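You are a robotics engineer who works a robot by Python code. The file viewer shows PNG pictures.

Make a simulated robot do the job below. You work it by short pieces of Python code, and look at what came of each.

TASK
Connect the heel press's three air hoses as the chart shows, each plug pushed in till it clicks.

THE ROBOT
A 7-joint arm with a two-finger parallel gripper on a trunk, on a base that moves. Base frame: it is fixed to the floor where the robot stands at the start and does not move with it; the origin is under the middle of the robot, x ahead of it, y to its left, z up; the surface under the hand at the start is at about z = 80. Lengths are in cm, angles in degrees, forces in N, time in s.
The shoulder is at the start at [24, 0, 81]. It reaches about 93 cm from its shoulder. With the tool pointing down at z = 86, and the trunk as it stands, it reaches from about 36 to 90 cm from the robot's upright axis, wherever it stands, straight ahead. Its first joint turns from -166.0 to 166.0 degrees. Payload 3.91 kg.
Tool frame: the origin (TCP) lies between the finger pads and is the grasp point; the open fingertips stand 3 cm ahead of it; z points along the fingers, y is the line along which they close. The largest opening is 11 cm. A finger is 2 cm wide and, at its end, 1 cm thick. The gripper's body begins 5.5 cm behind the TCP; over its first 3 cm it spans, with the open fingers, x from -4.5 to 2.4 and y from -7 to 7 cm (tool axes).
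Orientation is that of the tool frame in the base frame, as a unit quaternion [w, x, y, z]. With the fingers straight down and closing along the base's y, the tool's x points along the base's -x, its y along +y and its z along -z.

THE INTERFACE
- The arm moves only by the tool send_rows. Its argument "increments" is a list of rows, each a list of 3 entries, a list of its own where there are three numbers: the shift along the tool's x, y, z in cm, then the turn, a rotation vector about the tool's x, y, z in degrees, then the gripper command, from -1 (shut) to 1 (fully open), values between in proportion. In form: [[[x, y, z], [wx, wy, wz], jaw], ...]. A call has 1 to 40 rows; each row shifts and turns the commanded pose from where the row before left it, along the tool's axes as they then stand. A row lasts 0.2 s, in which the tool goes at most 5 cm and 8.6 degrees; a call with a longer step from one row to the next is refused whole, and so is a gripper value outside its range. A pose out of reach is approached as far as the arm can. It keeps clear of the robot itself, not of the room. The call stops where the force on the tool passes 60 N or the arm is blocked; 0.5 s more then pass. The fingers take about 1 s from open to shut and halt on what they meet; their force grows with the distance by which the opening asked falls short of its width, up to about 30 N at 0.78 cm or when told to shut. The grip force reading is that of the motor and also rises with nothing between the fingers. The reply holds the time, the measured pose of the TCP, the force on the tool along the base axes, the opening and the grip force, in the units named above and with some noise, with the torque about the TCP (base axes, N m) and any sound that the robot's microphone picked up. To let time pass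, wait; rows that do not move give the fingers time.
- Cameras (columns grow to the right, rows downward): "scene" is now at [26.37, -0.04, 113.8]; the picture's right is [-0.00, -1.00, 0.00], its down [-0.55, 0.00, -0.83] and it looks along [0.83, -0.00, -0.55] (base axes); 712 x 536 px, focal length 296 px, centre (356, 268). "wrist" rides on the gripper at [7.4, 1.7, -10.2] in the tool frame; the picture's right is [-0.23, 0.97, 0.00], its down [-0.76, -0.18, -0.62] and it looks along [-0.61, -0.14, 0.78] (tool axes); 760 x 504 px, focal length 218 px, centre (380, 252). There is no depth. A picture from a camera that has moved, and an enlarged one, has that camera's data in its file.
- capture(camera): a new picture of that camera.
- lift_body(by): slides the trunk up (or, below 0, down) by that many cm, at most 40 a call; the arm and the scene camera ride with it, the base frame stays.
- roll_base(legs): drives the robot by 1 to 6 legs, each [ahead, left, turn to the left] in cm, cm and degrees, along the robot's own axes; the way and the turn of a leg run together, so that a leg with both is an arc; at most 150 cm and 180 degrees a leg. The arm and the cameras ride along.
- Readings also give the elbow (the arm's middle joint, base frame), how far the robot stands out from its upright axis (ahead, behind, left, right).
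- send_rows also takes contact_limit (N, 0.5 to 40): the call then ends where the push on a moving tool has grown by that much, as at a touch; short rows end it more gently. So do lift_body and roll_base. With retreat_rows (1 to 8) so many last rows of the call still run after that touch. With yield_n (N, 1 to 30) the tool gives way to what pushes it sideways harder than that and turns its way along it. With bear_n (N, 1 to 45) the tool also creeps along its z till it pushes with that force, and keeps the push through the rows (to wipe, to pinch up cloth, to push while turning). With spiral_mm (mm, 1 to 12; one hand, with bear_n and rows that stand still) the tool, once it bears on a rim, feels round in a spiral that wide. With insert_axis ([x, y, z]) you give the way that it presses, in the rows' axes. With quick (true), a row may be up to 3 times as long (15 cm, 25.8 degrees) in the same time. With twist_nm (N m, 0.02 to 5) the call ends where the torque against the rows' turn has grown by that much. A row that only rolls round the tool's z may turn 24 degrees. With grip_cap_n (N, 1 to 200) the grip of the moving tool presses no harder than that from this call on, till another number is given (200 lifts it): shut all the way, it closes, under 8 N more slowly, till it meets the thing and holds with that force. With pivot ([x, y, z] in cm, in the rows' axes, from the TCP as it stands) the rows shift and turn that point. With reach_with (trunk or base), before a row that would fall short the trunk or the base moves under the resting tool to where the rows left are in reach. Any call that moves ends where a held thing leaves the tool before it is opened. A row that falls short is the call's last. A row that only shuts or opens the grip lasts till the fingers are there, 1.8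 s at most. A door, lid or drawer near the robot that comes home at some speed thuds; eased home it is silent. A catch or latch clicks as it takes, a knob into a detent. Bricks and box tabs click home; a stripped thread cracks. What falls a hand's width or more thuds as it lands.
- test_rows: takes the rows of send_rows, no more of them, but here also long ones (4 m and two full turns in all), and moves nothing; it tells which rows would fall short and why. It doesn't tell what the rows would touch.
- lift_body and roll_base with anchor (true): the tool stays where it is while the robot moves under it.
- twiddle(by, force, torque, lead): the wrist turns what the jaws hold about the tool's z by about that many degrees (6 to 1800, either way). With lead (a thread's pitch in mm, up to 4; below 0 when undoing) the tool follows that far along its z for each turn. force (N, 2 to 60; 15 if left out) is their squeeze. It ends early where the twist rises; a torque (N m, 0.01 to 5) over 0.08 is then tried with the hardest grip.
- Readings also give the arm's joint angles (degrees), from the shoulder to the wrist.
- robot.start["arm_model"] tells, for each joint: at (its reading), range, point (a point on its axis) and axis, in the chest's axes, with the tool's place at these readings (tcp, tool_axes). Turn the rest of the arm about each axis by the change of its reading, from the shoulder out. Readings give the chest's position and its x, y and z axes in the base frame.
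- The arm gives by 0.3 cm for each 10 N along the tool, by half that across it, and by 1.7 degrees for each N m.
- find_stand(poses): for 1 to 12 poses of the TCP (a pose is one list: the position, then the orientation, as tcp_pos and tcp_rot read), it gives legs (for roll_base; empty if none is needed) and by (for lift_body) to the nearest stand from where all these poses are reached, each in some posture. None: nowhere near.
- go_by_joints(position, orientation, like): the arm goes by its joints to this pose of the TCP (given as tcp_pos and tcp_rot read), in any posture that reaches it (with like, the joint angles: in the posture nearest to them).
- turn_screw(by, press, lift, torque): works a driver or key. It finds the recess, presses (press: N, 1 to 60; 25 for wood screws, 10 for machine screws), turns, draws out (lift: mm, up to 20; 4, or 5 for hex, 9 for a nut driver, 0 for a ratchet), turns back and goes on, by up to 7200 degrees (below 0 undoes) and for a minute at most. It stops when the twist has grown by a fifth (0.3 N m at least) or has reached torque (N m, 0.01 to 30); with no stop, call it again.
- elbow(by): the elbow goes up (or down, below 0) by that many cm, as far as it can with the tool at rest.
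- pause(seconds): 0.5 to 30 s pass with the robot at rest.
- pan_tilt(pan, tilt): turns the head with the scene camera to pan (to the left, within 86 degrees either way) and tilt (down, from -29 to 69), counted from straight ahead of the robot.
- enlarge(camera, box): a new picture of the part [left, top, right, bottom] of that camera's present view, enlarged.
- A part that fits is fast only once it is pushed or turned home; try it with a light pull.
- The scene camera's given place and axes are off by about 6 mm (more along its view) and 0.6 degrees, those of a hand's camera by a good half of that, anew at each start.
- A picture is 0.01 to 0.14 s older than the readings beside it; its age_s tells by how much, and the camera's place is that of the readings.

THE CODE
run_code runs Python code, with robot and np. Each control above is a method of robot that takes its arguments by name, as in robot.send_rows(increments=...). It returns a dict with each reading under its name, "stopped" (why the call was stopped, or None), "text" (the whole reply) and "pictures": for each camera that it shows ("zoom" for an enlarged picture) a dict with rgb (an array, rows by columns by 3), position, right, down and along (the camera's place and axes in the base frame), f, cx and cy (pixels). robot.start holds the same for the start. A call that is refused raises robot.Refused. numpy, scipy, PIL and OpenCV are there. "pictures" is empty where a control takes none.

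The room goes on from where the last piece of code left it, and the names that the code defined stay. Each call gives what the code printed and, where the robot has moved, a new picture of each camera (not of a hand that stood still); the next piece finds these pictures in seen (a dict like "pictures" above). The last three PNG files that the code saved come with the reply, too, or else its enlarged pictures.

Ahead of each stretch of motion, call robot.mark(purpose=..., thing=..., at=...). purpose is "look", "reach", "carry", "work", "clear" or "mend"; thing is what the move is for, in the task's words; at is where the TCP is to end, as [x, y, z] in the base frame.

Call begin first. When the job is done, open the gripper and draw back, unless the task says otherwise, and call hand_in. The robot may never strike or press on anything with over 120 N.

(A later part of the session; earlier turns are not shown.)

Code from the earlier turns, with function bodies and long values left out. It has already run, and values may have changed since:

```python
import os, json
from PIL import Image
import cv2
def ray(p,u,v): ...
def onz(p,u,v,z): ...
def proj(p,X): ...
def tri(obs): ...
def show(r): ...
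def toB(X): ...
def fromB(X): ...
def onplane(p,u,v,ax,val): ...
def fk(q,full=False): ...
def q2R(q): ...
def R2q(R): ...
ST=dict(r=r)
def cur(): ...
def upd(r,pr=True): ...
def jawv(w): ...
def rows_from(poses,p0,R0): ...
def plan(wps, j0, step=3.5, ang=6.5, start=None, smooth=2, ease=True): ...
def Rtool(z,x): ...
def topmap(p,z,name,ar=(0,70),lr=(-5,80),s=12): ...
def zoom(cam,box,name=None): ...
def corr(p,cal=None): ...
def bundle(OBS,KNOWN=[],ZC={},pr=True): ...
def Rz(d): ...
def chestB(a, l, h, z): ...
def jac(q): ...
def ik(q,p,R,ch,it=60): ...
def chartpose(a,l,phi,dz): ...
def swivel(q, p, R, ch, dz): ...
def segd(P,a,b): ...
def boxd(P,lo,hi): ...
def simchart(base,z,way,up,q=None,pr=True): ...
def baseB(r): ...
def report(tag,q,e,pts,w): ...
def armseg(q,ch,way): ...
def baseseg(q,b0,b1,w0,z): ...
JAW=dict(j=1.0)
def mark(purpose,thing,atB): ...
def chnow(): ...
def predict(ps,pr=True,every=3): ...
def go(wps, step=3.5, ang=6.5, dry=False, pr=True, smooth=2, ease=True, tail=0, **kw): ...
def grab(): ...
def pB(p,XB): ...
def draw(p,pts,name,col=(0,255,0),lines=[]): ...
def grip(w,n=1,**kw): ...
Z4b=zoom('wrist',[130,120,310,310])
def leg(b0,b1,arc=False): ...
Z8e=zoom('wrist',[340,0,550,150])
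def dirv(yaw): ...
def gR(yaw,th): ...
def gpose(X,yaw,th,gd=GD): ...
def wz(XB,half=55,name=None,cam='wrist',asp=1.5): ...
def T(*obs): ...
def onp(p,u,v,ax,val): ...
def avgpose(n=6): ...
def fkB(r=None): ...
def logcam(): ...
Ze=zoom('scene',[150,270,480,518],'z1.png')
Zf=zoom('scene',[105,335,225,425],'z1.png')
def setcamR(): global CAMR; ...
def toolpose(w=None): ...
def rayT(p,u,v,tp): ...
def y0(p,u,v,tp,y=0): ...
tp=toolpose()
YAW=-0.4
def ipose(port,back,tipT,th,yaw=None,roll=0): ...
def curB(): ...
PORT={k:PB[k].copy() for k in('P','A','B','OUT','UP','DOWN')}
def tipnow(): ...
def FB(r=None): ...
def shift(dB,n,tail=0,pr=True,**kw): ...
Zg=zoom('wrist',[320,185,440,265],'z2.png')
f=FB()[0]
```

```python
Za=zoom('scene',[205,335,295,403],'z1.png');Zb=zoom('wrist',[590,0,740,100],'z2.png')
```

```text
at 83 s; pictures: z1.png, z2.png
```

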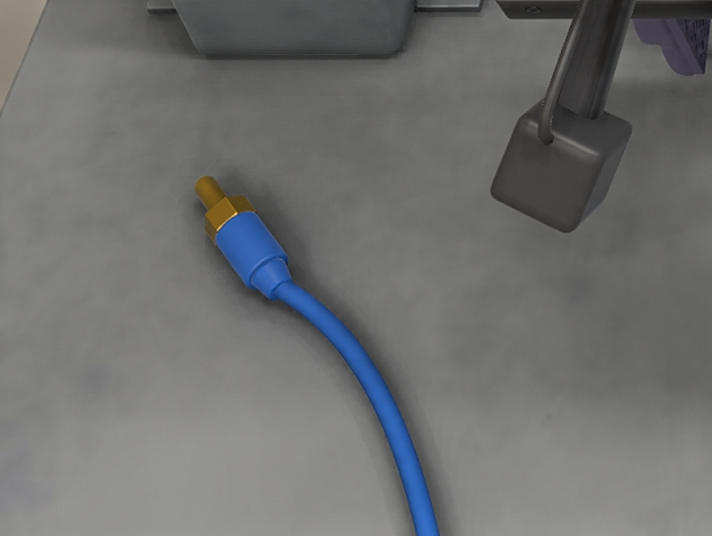

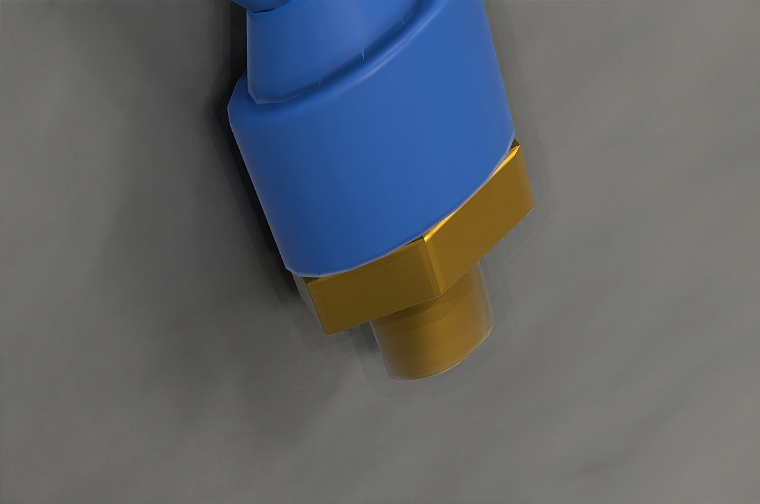

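```python
def overlay(p,tip,d,name=None,im=None,col=(0,255,0)):
    im=np.ascontiguousarray(p['rgb'].copy()) if im is None else im
    d=np.array(d)/np.linalg.norm(d);u=np.cross(d,[0,0,1.]);u/=np.linalg.norm(u);v=np.cross(d,u);t=np.linspace(0,2*np.pi,25)
    for s,rr in[(0.25,.31),(1.49,.8),(2.26,.73),(4.29,.73),(5.1,.42)]:
        pts=np.array([pB(p,tip-d*s+rr*(np.cos(x)*u+np.sin(x)*v)) for x in t])
        cv2.polylines(im,[np.round(pts*8).astype(np.int32)],False,col,1,cv2.LINE_AA,3)
    if name: Image.fromarray(im).save(name)
    return im
def lying(p,tipuv,tailuv,zt=81.0,zb=80.85):
    a=onp(p,*tipuv,2,zt);b=onp(p,*tailuv,2,zb);d=a-b;L=np.linalg.norm(d);d/=L;mid=(a+b)/2
    tip=mid+d*2.55;yaw=np.degrees(np.arctan2(d[1],d[0]));print('tip',tip,'yaw %.1f len %.2f'%(yaw,L));return tip,d,yaw
tip,d,yaw=lying(Za,(203,181),(279,290))
overlay(Za,tip,d,'z1.png');overlay(Zb,tip,d,'z2.png')
g=tip-d*3.5;g[2]=80.85
p,R=toolpose()
wp=[(p+[-2.0,0,5],R,3.0),gpose(g+[0,-1,8],yaw,18)+(3.0,),gpose(g+[0,0,4.5],yaw,18)+(3.0,)]
mark('reach','blue air hose, second plug',gpose(g,yaw,18)[0])
r=go(wp,step=3,pr=False)
Zc=wz(g,60);overlay(Zc,tip,d,'z3.png')
```

```text
tip [30.47 64.38 81.  ] yaw 42.7 len 4.99
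at 86 s; pictures: scene, wrist, z1.png, z2.png, z3.png
```

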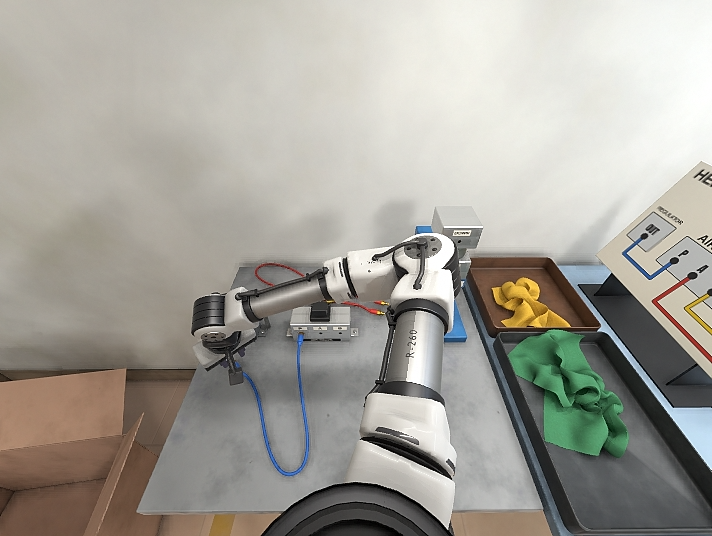

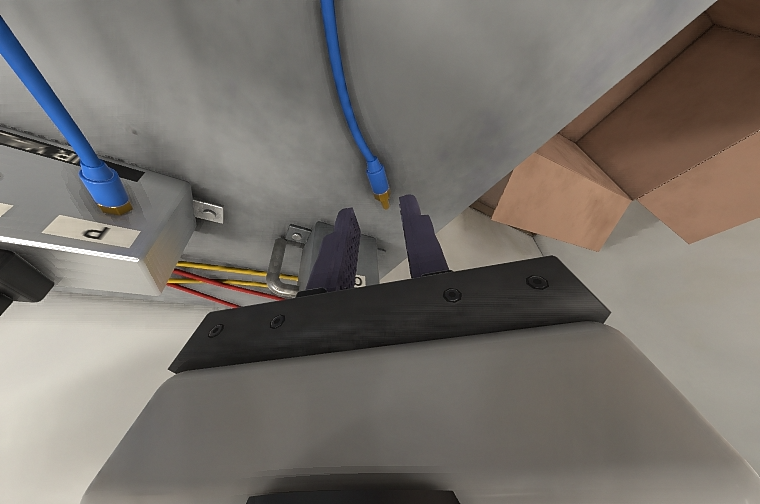

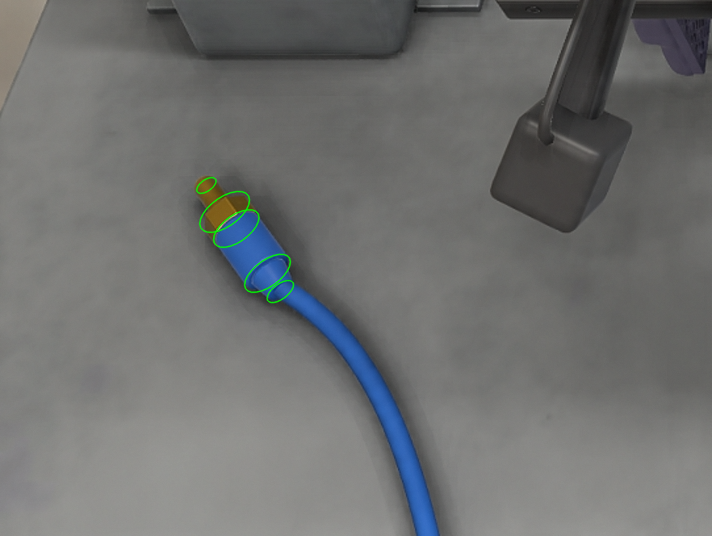

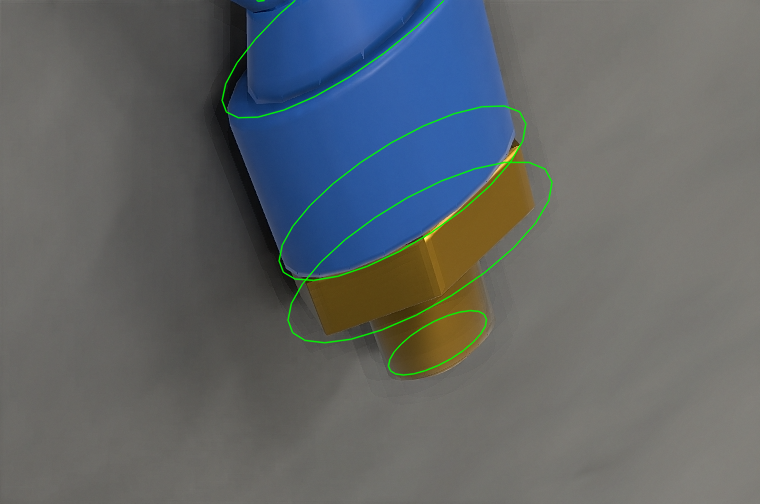

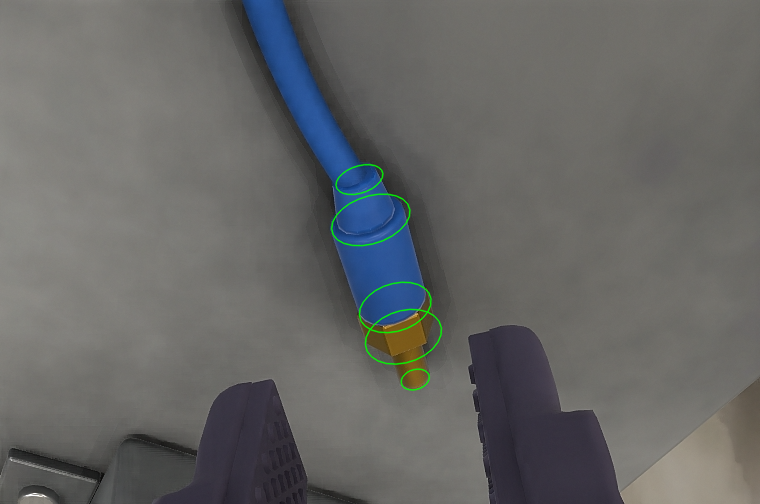

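```python
def descend_grip(g,yaw,th,name='z1.png',w=3.0):
    g=np.array(g,float)
    go([gpose(g+[0,0,0.8],yaw,th)+(w,)],step=2,pr=False)
    r=go([gpose(g,yaw,th)],step=0.3,ease=False,contact_limit=4,pr=False);print(r['stopped'],toolpose()[0],FB())
    JAW['j']=-1.0;r=robot.send_rows(increments=[[[0,0,0],[0,0,0],-1.0]]*2);ST['r']=r;print('width',r['grip_width'],'F',FB(),r['joint angles'])
    return zoom('wrist',[320,185,440,265],name)
g[2]=80.8
Zg2=descend_grip(g,yaw,18,None)
t=toolpose();print('tipT',t[1].T@(tip-t[0]),'pitch',np.degrees(np.arcsin((t[1].T@d)[2])))
overlay(Zg2,tip,d,'z1.png')
def overlayT(p,t,tipT,th,name):
    return overlay(p,t[0]+t[1]@np.array(tipT),t[1]@[-np.cos(np.radians(th)),0,np.sin(np.radians(th))],name)
overlayT(Zg,tp,[-3.3,0,3.66],14.3,None)
```

```text
None [27.3  61.38 83.37] [-0.56  0.04 -0.6 ]
width 1.23 F [-0.1  -0.21  0.66] [21.9, 88.8, -111.3, 116.2, 62.7, -61.5, 60.5]
tipT [-3.42  0.02  3.72] pitch 16.38303156461472
at 90 s; pictures: scene, wrist, z1.png
```

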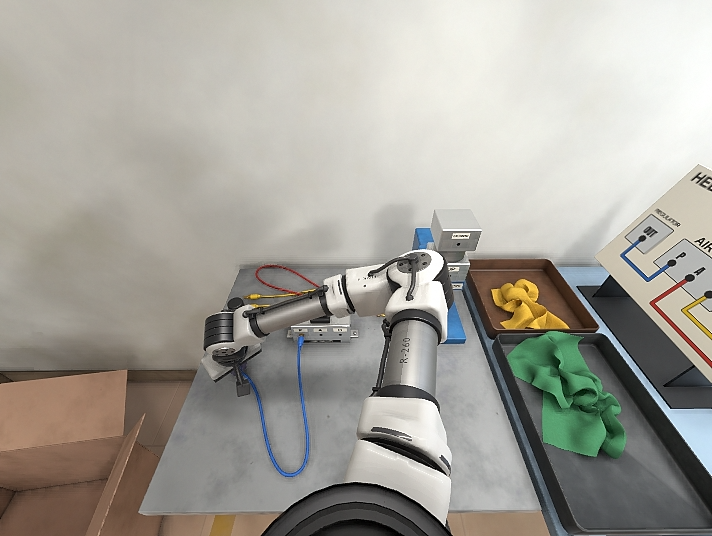

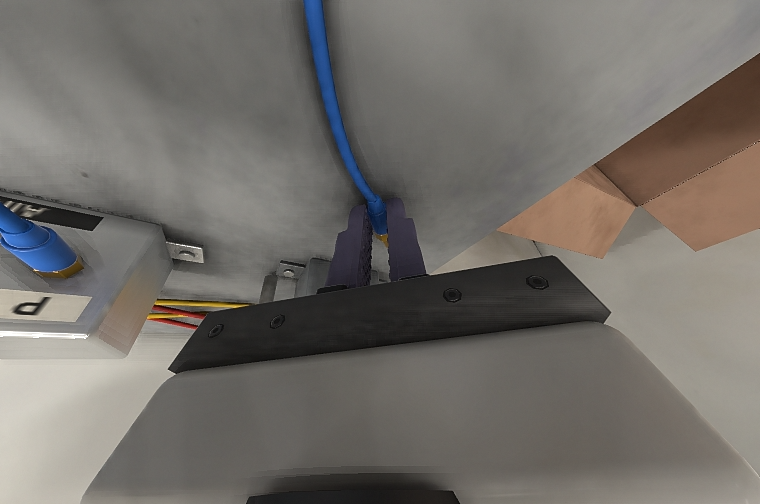

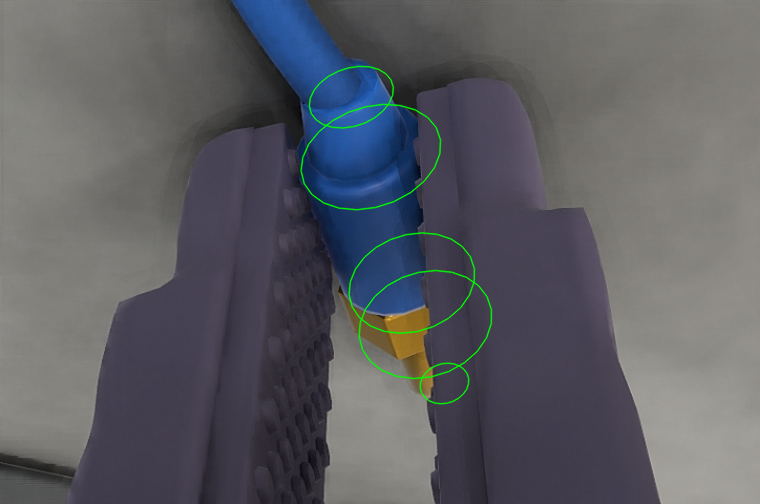

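```python
tipT=np.array([-3.35,0,3.72]);th=16
PORT['OUT']=np.array([35.45,63.0,84.02])
mark('carry','blue air hose, plug to regulator OUT',ipose(PORT['OUT'],0.8,tipT,th)[0])
wp=[gpose(g+[-0.3,0.2,2.2],yaw-12,17.5),ipose(PORT['OUT'],3.2,tipT,th),ipose(PORT['OUT'],0.9,tipT,th)]
r=go(wp,step=1.5,ang=6,pr=False,smooth=1);print(tipnow())
mark('work','blue air hose, plug into regulator OUT',ipose(PORT['OUT'],-1.45,tipT,th)[0])
r=go([ipose(PORT['OUT'],-1.2,tipT,th)],step=0.25,ease=False,contact_limit=7,pr=False);print(r['stopped'],tipnow(),FB())
Zg=zoom('wrist',[320,185,440,265],'z2.png')
```

```text
[34.6  63.16 83.86]
stopped in row 7: the force on the tool changed by as much as was asked; the commanded pose now lies on the row's line, as far along as the tool got [35.4  63.19 83.94] [-0.78 -0.02  0.  ]
at 95 s; pictures: scene, wrist, z2.png
```

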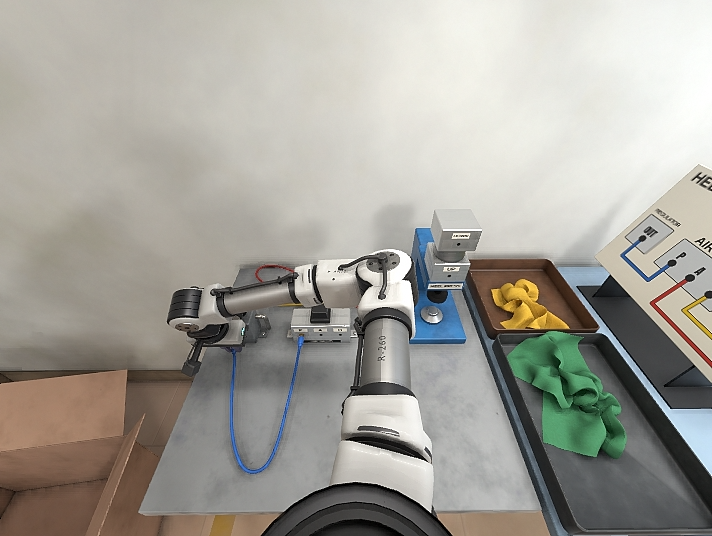

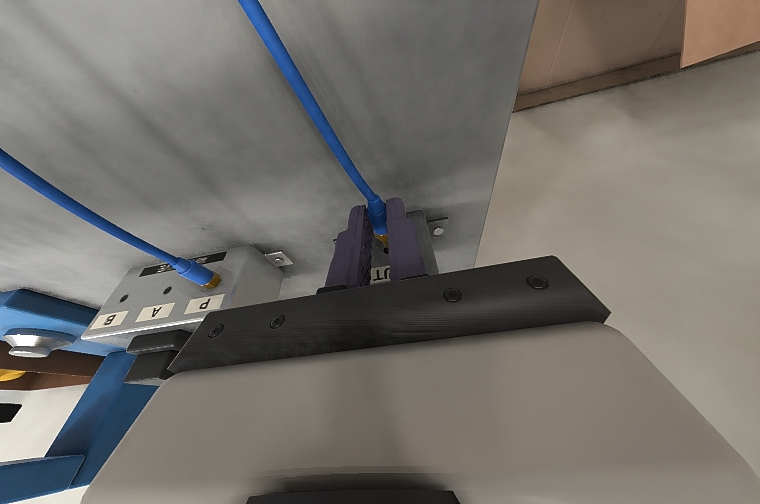

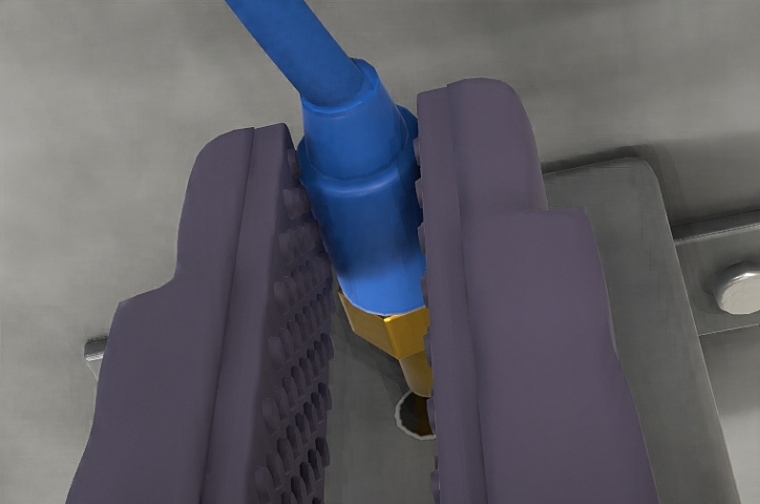

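```python
print(onp(Zg,427,413,0,35.45),onp(Zg,432,378,0,35.42))
mark('mend','blue air hose, plug into regulator OUT',toolpose()[0]+[1.4,-0.13,0.33])
r=shift([-0.12,-0.13,0.33],1,pr=False)
r=shift(dirv(YAW)*1.2,5,contact_limit=7);print(r['stopped'])
Zg=zoom('wrist',[320,185,440,265],'z2.png')
```

```text
[35.45 62.92 84.21] [35.42 63.04 83.7 ]
clock: 96.5
ft_force: [-3.0, 4.4, -0.3]
wrist_torque: [0.13, 0.05, 0.09]
grip_width: 1.22
grasp_force: 30.2
F [-5.16  1.32 -0.3 ] tip [36.12 63.02 84.22]
None
at 96 s; pictures: scene, wrist, z2.png
```

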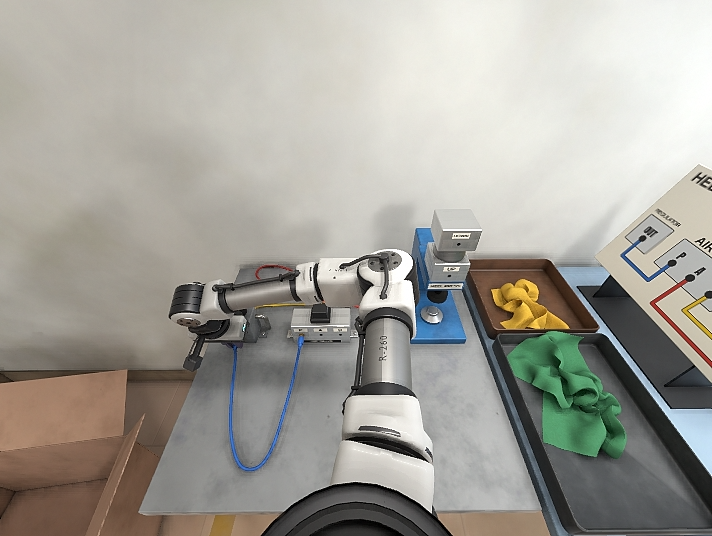

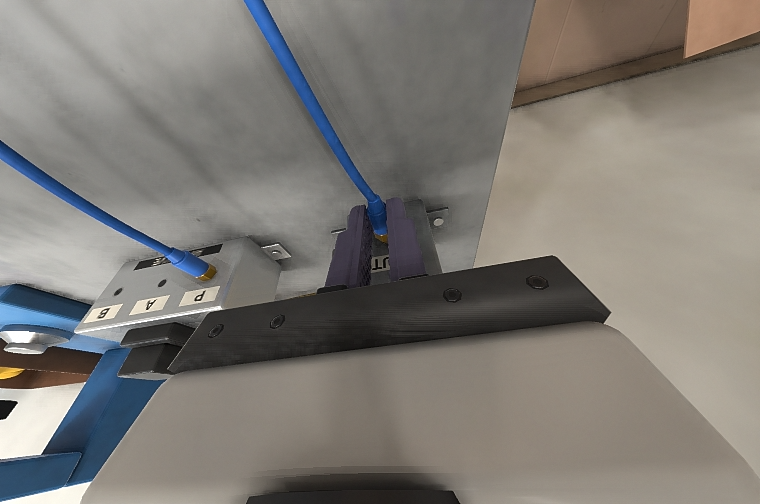

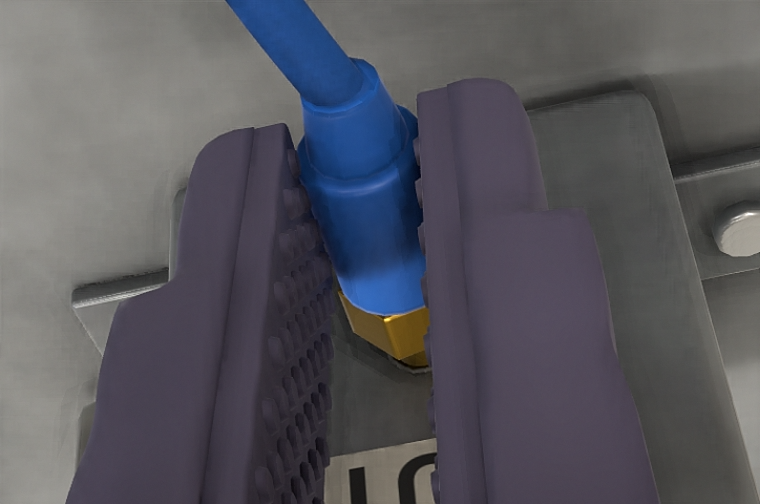

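```python
mark('work','blue air hose, plug into regulator OUT',toolpose()[0]+[0.75,0,0])
r=shift(dirv(YAW)*1.6,8,tail=1,contact_limit=26);print(r['stopped'],r.get('heard'))
```

```text
clock: 98.4
ft_force: [-19.6, 16.3, 0.0]
wrist_torque: [0.39, 0.48, -0.04]
grip_width: 1.22
grasp_force: 29.7
heard: snap
F [-25.48  -0.73   0.  ] tip [36.86 63.03 84.11]
None snap
at 98 s; pictures: scene, wrist
```

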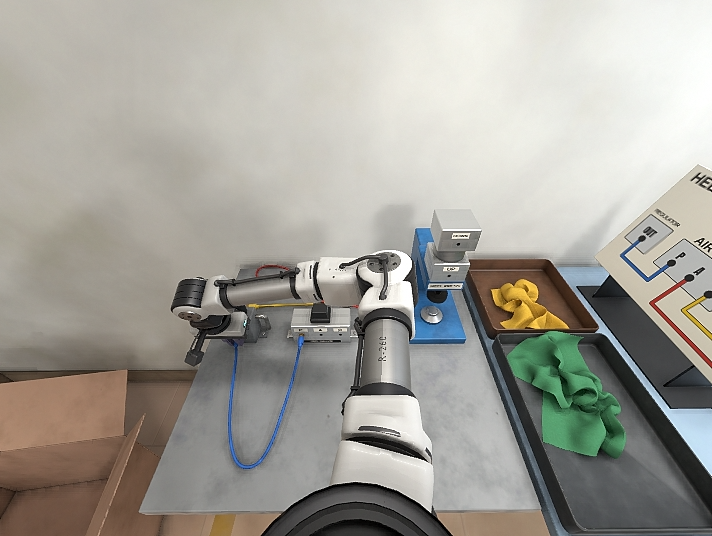

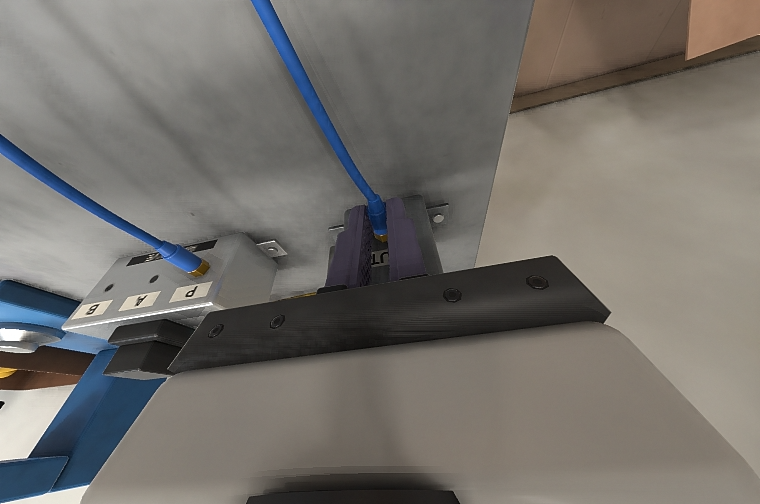

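```python
def pulltest(thing,face):
    f=FB()[0];mark('work',thing+', light pull',toolpose()[0])
    r=shift(-dirv(YAW)*(7.5-f)*0.049,6,tail=2,contact_limit=float(min(40,12-f)));print(r['stopped'])
    ok=FB()[0]>4 and tipnow()[0]>face+1.15
    print('holds',ok)
    return ok
def release(thing):
    mark('clear',thing,toolpose()[0]+[-2,0,6])
    R=toolpose()[1];d=R.T@dirv(YAW)*FB()[0]*0.045
    JAW['j']=jawv(3.0)
    r=robot.send_rows(increments=[[[float(x) for x in d],[0,0,0],-1.0],[[0,0,0],[0,0,0],JAW['j']]]);ST['r']=r;print(r['grip_width'],FB(),r.get('heard'))
if pulltest('blue air hose, plug in OUT',35.45): release('blue air hose, plug in OUT')
Zg=zoom('wrist',[320,185,440,265],'z2.png')
```

```text
clock: 100.2
ft_force: [10.9, -1.5, -1.0]
mean force: [9.44, -1.31, -1.44]
wrist_torque: [-0.02, -0.27, 0.23]
grip_width: 1.22
grasp_force: 30.2
F [ 7.95  5.26 -1.44] tip [36.91 63.05 84.25]
None
holds True
3.03 [-0.44  0.95 -0.2 ] None
at 101 s; pictures: scene, wrist, z2.png
```

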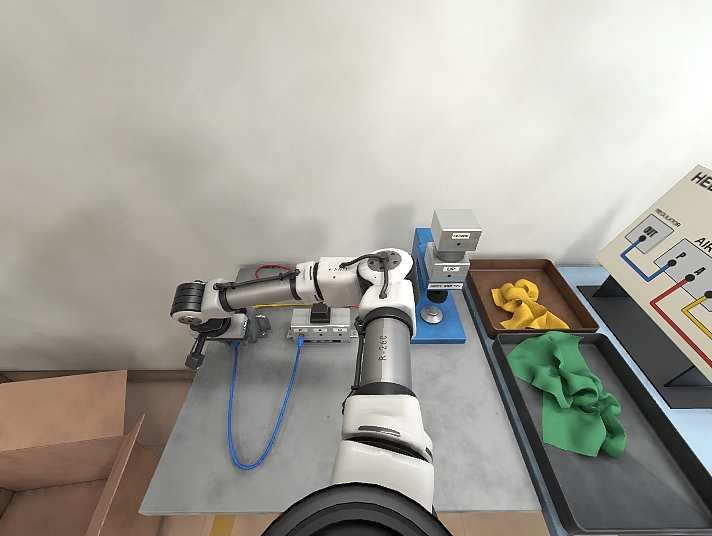

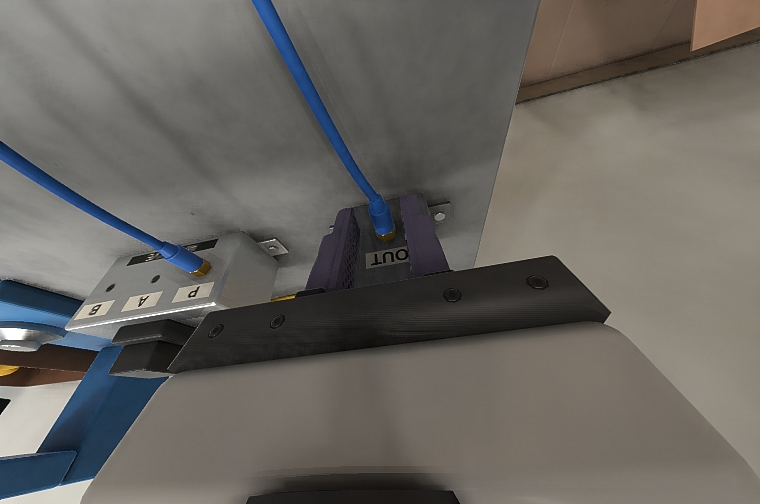

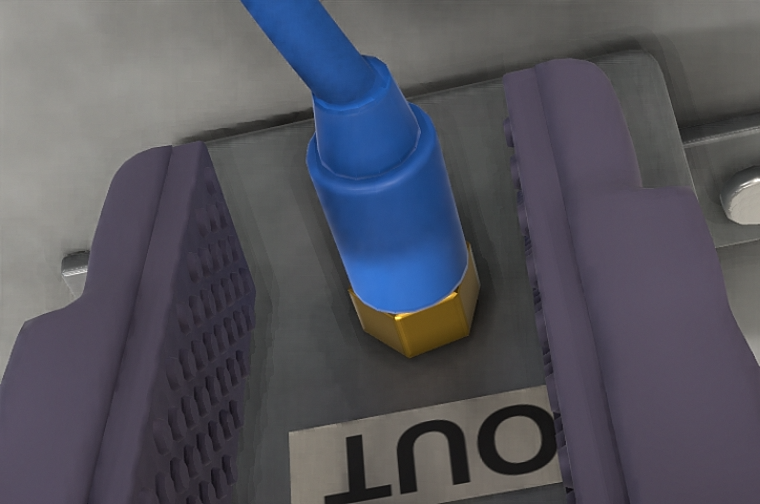

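```python
print(os.cpu_count())
im=topmap(corr(Z8e),80.6,None,ar=(38,70),lr=(20,72),s=20)
im2=topmap(corr(Z4b),80.6,None,ar=(38,70),lr=(20,72),s=20)
Image.fromarray(im).save('m.png');Image.fromarray(im2).save('m2.png')
for uv in [(292,313),(262,362),(232,420),(210,478),(193,534)]: print(y0(Zf,*uv,tp)@tp[1].T+tp[0])
```

```text
2
[ 13.4   66.08 100.17]
[ 12.03  66.2  100.19]
[ 10.57  66.33 100.01]
[ 9.28 66.44 99.57]
[ 8.12 66.54 99.  ]
at 101 s; pictures: m.png, m2.png
```

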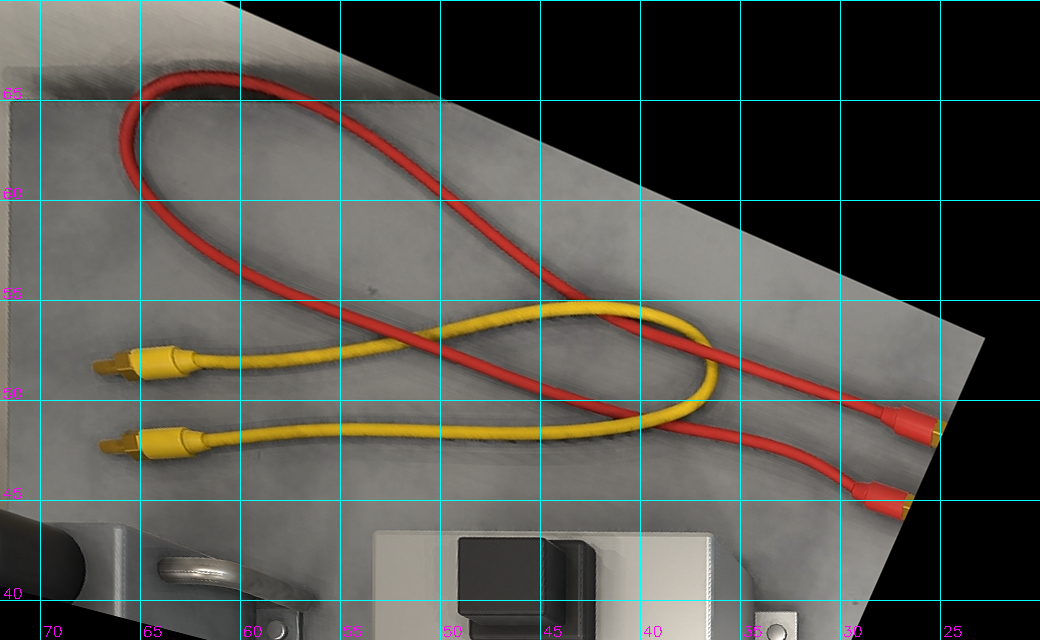

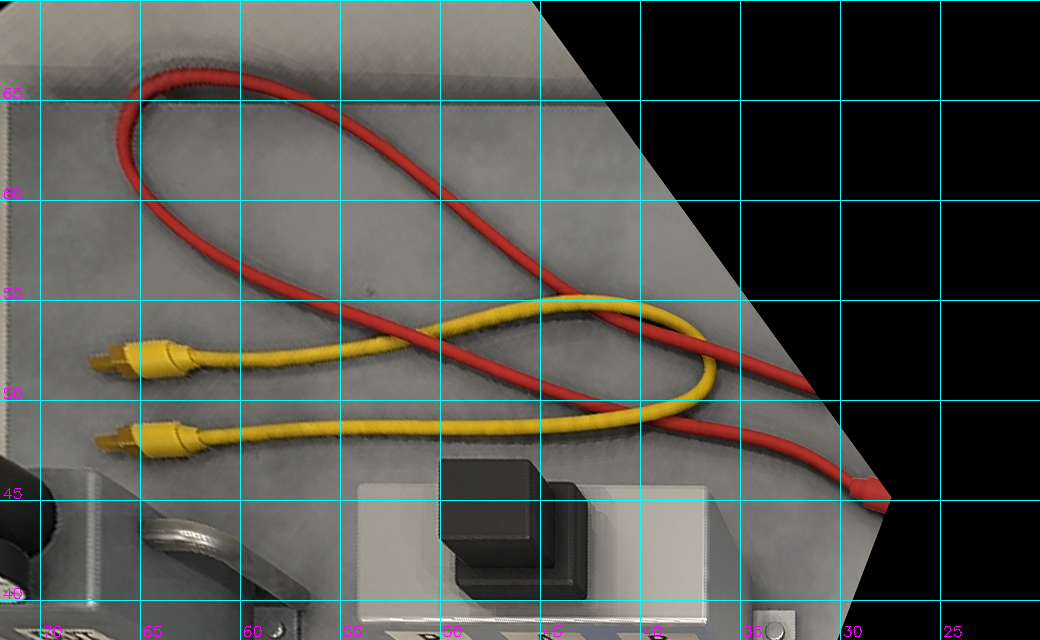

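```python
src='''
import numpy as np
from scipy.interpolate import splprep,splev
from scipy.spatial.transform import Rotation as Rot
def cross(a,b): return np.stack([a[:,1]*b[:,2]-a[:,2]*b[:,1],a[:,2]*b[:,0]-a[:,0]*b[:,2],a[:,0]*b[:,1]-a[:,1]*b[:,0]],1)
def mk(pts,ds=1.7):
    pts=np.array(pts,float) # tip, tail, ..., tail, tip
    tck,u=splprep(pts[1:-1].T,s=0);c=np.array(splev(np.linspace(0,1,600),tck)).T
    s=np.r_[0,np.cumsum(np.linalg.norm(np.diff(c,axis=0),axis=1))];n=int(round(s[-1]/ds))
    h=np.stack([np.interp(np.linspace(0,s[-1],n+1),s,c[:,k]) for k in range(3)],1)
    return np.r_[np.linspace(pts[0],pts[1],4)[:3],h,np.linspace(pts[-2],pts[-1],4)[1:]]
def frames(x):
    t=np.diff(x,axis=0);l=np.linalg.norm(t,axis=1);t/=l[:,None]
    u=cross(np.tile([0,0,1.],(len(t),1)),t);u/=np.linalg.norm(u,axis=1)[:,None]
    return np.stack([u,cross(t,u),t],2),l
def logR(R):
    v=np.stack([R[:,2,1]-R[:,1,2],R[:,0,2]-R[:,2,0],R[:,1,0]-R[:,0,1]],1)*.5
    s=np.sqrt((v*v).sum(1))+1e-12;c=(R[:,0,0]+R[:,1,1]+R[:,2,2]-1)*.5
    return v*(np.arctan2(s,c)/s)[:,None]
BOX=np.array([[35.4,34.5,0,41.4,49.3,7.6],[36.4,39.6,0,40.4,44,12.2],[35.4,59,0,41.5,66.6,9],[37,61,0,41,65,12.3],[35.2,4,0,62,19.3,2.7],[49,8,0,57,15,24],[37,8,16,56,16,35.5],[66.8,-50,-50,90,150,90]])
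class Sim:
    def __init__(s,rods,EI=20,w=0.003,pw=0.08,mu=0.6,muh=0.6,damp=4):
        s.x=np.concatenate(rods);s.off=np.r_[0,np.cumsum([len(r) for r in rods])];N=len(s.x)
        s.i0=np.concatenate([np.arange(s.off[k],s.off[k+1]-1) for k in range(len(rods))]);s.i1=s.i0+1
        s.rid=np.concatenate([[k]*(len(r)-1) for k,r in enumerate(rods)])
        fr=[frames(r) for r in rods];s.R=np.concatenate([f[0] for f in fr]);s.l=np.concatenate([f[1] for f in fr])
        s.j0=np.where(s.rid[:-1]==s.rid[1:])[0];s.j1=s.j0+1
        flat=[r*[1,1,0] for r in rods];Rf=np.concatenate([frames(r)[0] for r in flat])
        s.k0=logR(Rf[s.j0].transpose(0,2,1)@Rf[s.j1])
        s.W=np.full(N,w*1.7);s.rad=np.full(N,.3);s.B=np.full(len(s.j0),EI/1.7)
        for k in range(len(rods)):
            a,b=s.off[k],s.off[k+1]-1
            for j,(r_,f) in enumerate([(.3,.15),(.78,.45),(.73,.3),(.42,.1)]):
                for i in(a+j,b-j): s.rad[i]=r_;s.W[i]=pw*f
            s.B[(s.i1[s.j0]<=a+2)&(s.i1[s.j0]>a)|(s.i1[s.j0]>=b-2)&(s.i1[s.j0]<b)]=40
        s.M=np.maximum(s.W/981,0.6e-5);s.I=1.2e-5;s.v=np.zeros((N,3));s.om=np.zeros((len(s.l),3))
        s.mu,s.muh,s.damp=mu,muh,damp;s.dt=4e-4;s.S=30.;s.n=0;s.fix={};s.Fg=np.zeros(3)
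    def fr(s,vt,Nn,mu):
        sp=np.sqrt((vt*vt).sum(1))+1e-9;return -vt*(np.minimum(mu*Nn,0.006*sp)/sp)[:,None]
    def step(s):
        x,R=s.x,s.R;e=x[s.i1]-x[s.i0];n=s.S*(e/s.l[:,None]-R[:,:,2])
        F=np.zeros_like(x);F[:,2]=-s.W;F[s.i0]+=n;F[s.i1]-=n
        Tq=cross(R[:,:,2]*s.l[:,None],n)
        k=logR(R[s.j0].transpose(0,2,1)@R[s.j1]);m=(k-s.k0)*s.B[:,None];m=np.einsum('nij,nj->ni',(R[s.j0]+R[s.j1])*.5,m)
        m+=(s.om[s.j1]-s.om[s.j0])*0.004
        Tq[s.j0]+=m;Tq[s.j1]-=m
        on=(x[:,0]>0)&(x[:,1]<72)&(x[:,2]>-1.5)
        Nn=np.maximum(0,(s.rad-x[:,2])*6-s.v[:,2]*.004*(x[:,2]<s.rad))*on;F[:,2]+=Nn;F+=s.fr(s.v*[1,1,0],Nn,s.mu)
        if s.n%40==0:
            c=(x[s.i0]+x[s.i1])/2;D=np.linalg.norm(c[:,None]-c[None],axis=2);ii=np.arange(len(c))
            s.pa,s.pb=np.where((D<3.3)&((ii[None]-ii[:,None]>3)|((ii[None]>ii[:,None])&(s.rid[None]!=s.rid[:,None]))))
            dd=np.linalg.norm(x[:,None]-np.clip(x[:,None],BOX[None,:,:3],BOX[None,:,3:]),axis=2);s.bn,s.bb=np.where(dd<2.2)
        if len(s.bn):
            d=x[s.bn]-np.clip(x[s.bn],BOX[s.bb,:3],BOX[s.bb,3:]);L=np.sqrt((d*d).sum(1))+1e-9;Nn=np.maximum(0,np.maximum(s.rad[s.bn],.5)-L)*6
            if Nn.any():
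                nn=d/L[:,None];v=s.v[s.bn];np.add.at(F,s.bn,nn*Nn[:,None]+s.fr(v-nn*(v*nn).sum(1)[:,None],Nn,s.mu))
        if len(s.pa):
            a0,b0=s.i0[s.pa],s.i0[s.pb];d1,d2=e[s.pa],e[s.pb];r=x[a0]-x[b0]
            A=(d1*d1).sum(1);E=(d2*d2).sum(1);f=(d2*r).sum(1);c=(d1*r).sum(1);b=(d1*d2).sum(1)
            u=np.clip((b*f-c*E)/(A*E-b*b+1e-6),0,1);t=np.clip((b*u+f)/E,0,1);u=np.clip((b*t-c)/A,0,1)
            d=r+d1*u[:,None]-d2*t[:,None];L=np.sqrt((d*d).sum(1))+1e-9
            pen=s.rad[a0]*(1-u)+s.rad[a0+1]*u+s.rad[b0]*(1-t)+s.rad[b0+1]*t-L;h=pen>0
            if h.any():
                a0,b0,u,t=a0[h],b0[h],u[h,None],t[h,None];nn=d[h]/L[h,None];Nn=pen[h]*8
                v=s.v[a0]*(1-u)+s.v[a0+1]*u-s.v[b0]*(1-t)-s.v[b0+1]*t
                f=nn*Nn[:,None]+s.fr((v-nn*(v*nn).sum(1)[:,None])*.5,Nn,s.muh)
                np.add.at(F,np.r_[a0,a0+1,b0,b0+1],np.r_[f*(1-u),f*u,-f*(1-t),-f*t])
        s.v=(s.v+F/s.M[:,None]*s.dt)*(1-s.damp*s.dt);s.om=(s.om+Tq/s.I*s.dt)*(1-30*s.dt)
        xo=x.copy();s.x=x+s.v*s.dt
        w=s.om*s.dt;K=np.zeros((len(w),3,3));K[:,0,1]=-w[:,2];K[:,0,2]=w[:,1];K[:,1,2]=-w[:,0];K-=K.transpose(0,2,1).copy()
        KR=K@R;s.R=R+KR+.5*K@KR
        if s.n%200==0: U,_,V=np.linalg.svd(s.R);s.R=U@V
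        for g in s.fix.values():
            s.x[g['n']]=g['p']+g['xl']@g['R'].T;s.v[g['n']]=(s.x[g['n']]-xo[g['n']])/s.dt;s.R[g['s']]=g['R']@g['Rl'];s.om[g['s']]=0
            if g.get('hand'): s.Fg=s.Fg*.99+.01*F[g['n']].sum(0)
        s.n+=1
    def run(s,T):
        for _ in range(int(T/s.dt)): s.step()
    def grip(s,name,nodes,p,R):
        nodes=np.array(nodes);seg=np.where(np.isin(s.i0,nodes)&np.isin(s.i1,nodes))[0];p=np.array(p,float)
        s.fix[name]=dict(n=nodes,s=seg,p=p,R=R,xl=(s.x[nodes]-p)@R,Rl=R.T@s.R[seg],hand=True)
    def move(s,name,p,R,T):
        g=s.fix[name];p0,R0=g['p'].copy(),g['R'].copy();rv=Rot.from_matrix(R@R0.T).as_rotvec();n=int(T/s.dt);fm=0
        Rs=Rot.from_rotvec(np.linspace(0,1,n+1)[:,None]*rv).as_matrix()@R0
        for i in range(1,n+1):
            g['p']=p0+(np.array(p)-p0)*i/n;g['R']=Rs[i];s.step();fm=max(fm,np.linalg.norm(s.Fg))
        return fm
    def rods(s): return [s.x[s.off[k]:s.off[k+1]].copy() for k in range(len(s.off)-1)]
def picture(snaps,name,cols,sc=3.2):
    import cv2
    from PIL import Image
    tiles=[]
    for tag,rods in snaps:
        im=np.full((int(145*sc),int(85*sc),3),235,np.uint8)
        top=lambda p:(int((80-p[1])*sc),int((72-p[0])*sc));side=lambda p:(int((80-p[1])*sc),int((143-p[2])*sc))
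        for b in BOX[:-1]: cv2.rectangle(im,top(b[:3]),top(b[3:]),(150,150,150),1);cv2.rectangle(im,side(b[:3]),side(b[3:]),(150,150,150),1)
        cv2.rectangle(im,top([0,0,0]),top([65,72,0]),(90,90,90),1)
        for f,ax,sg in((top,2,1),(side,0,-1)):
            L=[(sg*(r[i,ax]+r[i+1,ax]),k,i) for k,r in enumerate(rods) for i in range(len(r)-1)]
            for _,k,i in sorted(L):
                r=rods[k];cv2.line(im,f(r[i]),f(r[i+1]),cols[k],4 if i<3 or i>len(r)-5 else 2,cv2.LINE_AA)
        cv2.putText(im,tag,(3,12),0,.42,(0,0,0),1);im[:,-1]=0;im[-1]=0;tiles.append(im)
    while len(tiles)%5: tiles.append(tiles[0]*0)
    Image.fromarray(np.vstack([np.hstack(tiles[i:i+5]) for i in range(0,len(tiles),5)])).save(name)
YEL=[(47.7,66.9,.8),(48,61.8,.6),(48.5,56,.35),(48.4,50,.35),(48.4,45,.6),(49,40,.95),(50.2,37.2,.6),(51.7,36.4,.3),(52.8,37,.3),(54.2,39.3,.65),(54.6,42.7,.95),(54.2,47,.6),(53.1,52,.3),(52,58,.3),(52,62.3,.6),(51.6,67.3,.8)]
RED=[(43.5,24.5,.9),(45.4,29.4,.6),(47.6,33,.3),(48.5,37,.3),(49.1,40,.3),(50.6,45,.55),(53.1,52,.95),(55.3,57.5,.5),(58,62.5,.3),(62.5,65.6,.3),(65.6,64,.3),(66.1,60.5,.3),(64,54.7,.3),(60,49.5,.3),(56,44.7,.3),(54.6,42.7,.3),(53.5,39.7,.5),(52.7,37,.95),(51.2,33,.8),(49.2,28,.7),(47.3,23.2,.9)]
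BLU=[(29,12.7,.9),(29,17.8,.6),(28.4,24,.3),(27.5,31,.3),(27.4,38,.3),(28.8,41.8,.3),(31,43,.3),(33.4,41.5,.3),(34.4,36,.3),(33.3,29,.3),(32,22,.3),(33,17.6,.6),(33.7,12.6,.9)]
def Rz(d): return Rot.from_euler('z',d,degrees=True).as_matrix()
'''
open('rodsim.py','w').write(src)
import importlib,sys,time
sys.path.insert(0,os.getcwd());import rodsim;importlib.reload(rodsim)
t0=time.time();snaps=[]
for EI in (10,25,60):
    s=rodsim.Sim([rodsim.mk(rodsim.BLU)],EI=EI);s.run(0.1)
    s.grip('h',[0,1,2,3],[29,16.2,.8],np.eye(3))
    s.move('h',[27.5,18,9],Rz(2),.5);s.move('h',[21,40,22],Rz(40),1.2);s.move('h',[15,66,20.5],Rz(85),1.2);s.run(.7)
    snaps.append(('EI %d'%EI,s.rods()));print(EI,s.x[-1],s.x[3:8].round(1).tolist(),time.time()-t0)
rodsim.picture(snaps,'m.png',[(30,80,220)])
print('seen b2 tip',onp(Ze,217,257,2,81),'tail',onp(Ze,187,302,2,80.8))
```

```text
10 [21.31 41.24  0.65] [[13.4, 66.1, 20.3], [11.8, 66.0, 19.9], [10.3, 65.8, 19.1], [9.0, 65.4, 18.1], [7.9, 64.9, 16.9]] 4.936238050460815
25 [17.8  58.11  0.29] [[13.4, 66.1, 20.3], [11.7, 66.2, 20.1], [10.1, 66.2, 19.6], [8.5, 66.2, 19.0], [6.9, 66.1, 18.3]] 9.470576763153076
/workdir/runs/start0/rodsim.py:18: RuntimeWarning: overflow encountered in multiply
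  s=np.sqrt((v*v).sum(1))+1e-12;c=(R[:,0,0]+R[:,1,1]+R[:,2,2]-1)*.5
/workdir/runs/start0/rodsim.py:71: RuntimeWarning: overflow encountered in matmul
  KR=K@R;s.R=R+KR+.5*K@KR
/workdir/runs/start0/rodsim.py:42: RuntimeWarning: invalid value encountered in subtract
  F=np.zeros_like(x);F[:,2]=-s.W;F[s.i0]+=n;F[s.i1]-=n
/workdir/runs/start0/rodsim.py:5: RuntimeWarning: overflow encountered in multiply
  def cross(a,b): return np.stack([a[:,1]*b[:,2]-a[:,2]*b[:,1],a[:,2]*b[:,0]-a[:,0]*b[:,2],a[:,0]*b[:,1]-a[:,1]*b[:,0]],1)
/workdir/runs/start0/rodsim.py:5: RuntimeWarning: invalid value encountered in subtract
  def cross(a,b): return np.stack([a[:,1]*b[:,2]-a[:,2]*b[:,1],a[:,2]*b[:,0]-a[:,0]*b[:,2],a[:,0]*b[:,1]-a[:,1]*b[:,0]],1)
/workdir/runs/start0/rodsim.py:44: RuntimeWarning: overflow encountered in matmul
  k=logR(R[s.j0].transpose(0,2,1)@R[s.j1]);m=(k-s.k0)*s.B[:,None];m=np.einsum('nij,nj->ni',(R[s.j0]+R[s.j1])*.5,m)
/workdir/runs/start0/rodsim.py:44: RuntimeWarning: invalid value encountered in matmul
  k=logR(R[s.j0].transpose(0,2,1)@R[s.j1]);m=(k-s.k0)*s.B[:,None];m=np.einsum('nij,nj->ni',(R[s.j0]+R[s.j1])*.5,m)
/workdir/runs/start0/rodsim.py:17: RuntimeWarning: invalid value encountered in subtract
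  v=np.stack([R[:,2,1]-R[:,1,2],R[:,0,2]-R[:,2,0],R[:,1,0]-R[:,0,1]],1)*.5
/workdir/runs/start0/rodsim.py:18: RuntimeWarning: invalid value encountered in add
  s=np.sqrt((v*v).sum(1))+1e-12;c=(R[:,0,0]+R[:,1,1]+R[:,2,2]-1)*.5
/workdir/runs/start0/rodsim.py:44: RuntimeWarning: invalid value encountered in add
  k=logR(R[s.j0].transpose(0,2,1)@R[s.j1]);m=(k-s.k0)*s.B[:,None];m=np.einsum('nij,nj->ni',(R[s.j0]+R[s.j1])*.5,m)
/workdir/runs/start0/rodsim.py:71: RuntimeWarning: invalid value encountered in matmul
  KR=K@R;s.R=R+KR+.5*K@KR
/workdir/runs/start0/rodsim.py:48: RuntimeWarning: invalid value encountered in multiply
  Nn=np.maximum(0,(s.rad-x[:,2])*6-s.v[:,2]*.004*(x[:,2]<s.rad))*on;F[:,2]+=Nn;F+=s.fr(s.v*[1,1,0],Nn,s.mu)
/workdir/runs/start0/rodsim.py:39: RuntimeWarning: overflow encountered in multiply
  sp=np.sqrt((vt*vt).sum(1))+1e-9;return -vt*(np.minimum(mu*Nn,0.006*sp)/sp)[:,None]
/workdir/runs/start0/rodsim.py:54: RuntimeWarning: overflow encountered in multiply
  d=x[s.bn]-np.clip(x[s.bn],BOX[s.bb,:3],BOX[s.bb,3:]);L=np.sqrt((d*d).sum(1))+1e-9;Nn=np.maximum(0,np.maximum(s.rad[s.bn],.5)-L)*6
/workdir/runs/start0/rodsim.py:56: RuntimeWarning: invalid value encountered in divide
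  nn=d/L[:,None];v=s.v[s.bn];np.add.at(F,s.bn,nn*Nn[:,None]+s.fr(v-nn*(v*nn).sum(1)[:,None],Nn,s.mu))
Traceback (most recent call last):
  File "code59", line 116, in <module>
    s=rodsim.Sim([rodsim.mk(rodsim.BLU)],EI=EI);s.run(0.1)
                                                ~~~~~^^^^^
numpy.linalg.LinAlgError: SVD did not converge
at 101 s; pictures: none, as the robot has not moved
```

```python
print('seen b2 tip',onp(Ze,217,257,2,81),'tail',onp(Ze,187,302,2,80.8))
runner='''
import sys,pickle,numpy as np
from rodsim import *
def Ra(d): return Rot.from_euler('x',d,degrees=True).as_matrix()
def Rl(d): return Rot.from_euler('y',d,degrees=True).as_matrix()
def job(name,rod,where,moves,par,speed=18):
    s=Sim([mk(YEL),mk(RED)],**par);s.run(0.25);o=s.off
    if where=='first': nodes=o[rod]+np.arange(4);p=s.x[o[rod]+2]
    elif where=='last': nodes=o[rod+1]-4+np.arange(4);p=s.x[o[rod+1]-3]
    else:
        x=s.x[o[rod]:o[rod+1]];c=(x[1:]+x[:-1])/2;i=np.argmin(np.linalg.norm(c[:,:2]-where,axis=1));nodes=o[rod]+np.array([i,i+1]);p=c[i]
    s.grip('h',nodes,p,np.eye(3));sn=[]
    for (pp,yaw,ra,rl) in moves:
        T=max(0.4,np.linalg.norm(np.array(pp)-s.fix['h']['p'])/speed)
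        f=s.move('h',pp,Rz(yaw)@Ra(ra)@Rl(rl),T);sn.append(('%s F%.1f'%(name,f),s.rods()))
    return sn
if __name__=='__main__':
    jobs=pickle.load(open(sys.argv[1],'rb'));out=[]
    for j in jobs:
        try: out.append(job(*j))
        except Exception as e: print(j[0],e);out.append([])
    pickle.dump(out,open(sys.argv[1]+'.out','wb'))
'''
open('runner.py','w').write(runner)
import subprocess,pickle
def launch(jobs):
    global PROCS
    PROCS=[]
    for k in range(2):
        pickle.dump(jobs[k::2],open('job%d.pk'%k,'wb'))
        PROCS.append(subprocess.Popen([sys.executable,'runner.py','job%d.pk'%k],env=dict(os.environ,OMP_NUM_THREADS='1',OPENBLAS_NUM_THREADS='1')))
def collect(n,name='m.png'):
    for p in PROCS: p.wait()
    o=[pickle.load(open('job%d.pk.out'%k,'rb')) for k in range(2)];res=[o[i%2][i//2] for i in range(n)]
    for k in range(0,n,2): rodsim.picture(sum(res[k:k+2],[]),'m%d.png'%(k//2),[(220,180,0),(210,30,30)])
    return res
par=dict(EI=20,mu=.6,muh=.6)
jobs=[('y1 up',0,'first',[((48,62,12),0,0,0),((48,56,24),0,0,0),((48,50,36),0,0,0),((45,45,48),0,0,0),((40,42,60),0,0,0)],par),
('y1 push',0,'first',[((49,57,5),0,-15,0),((49,50,11),0,-35,0),((48,43,18),0,-50,0),((45,38,26),0,-55,0),((35,36,34),0,-55,0)],par),
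('leg lift',0,(48.4,45),[((48.5,42,4),0,-15,0),((48.5,37,10),0,-35,0),((47,33,18),0,-55,0),((44,31,27),0,-60,0),((38,31,38),0,-60,0)],par),
('far leg',0,(54.2,47),[((54,44,4),0,-15,0),((53,39,10),0,-35,0),((51,35,18),0,-55,0),((47,32,27),0,-60,0),((40,31,38),0,-60,0)],par)]
t0=time.time();launch(jobs);res=collect(4);print(time.time()-t0)
```

```text
seen b2 tip [22.27 57.25 81.  ] tail [17.72 59.16 80.8 ]
18.389917373657227
at 101 s; pictures: m0.png, m1.png
```

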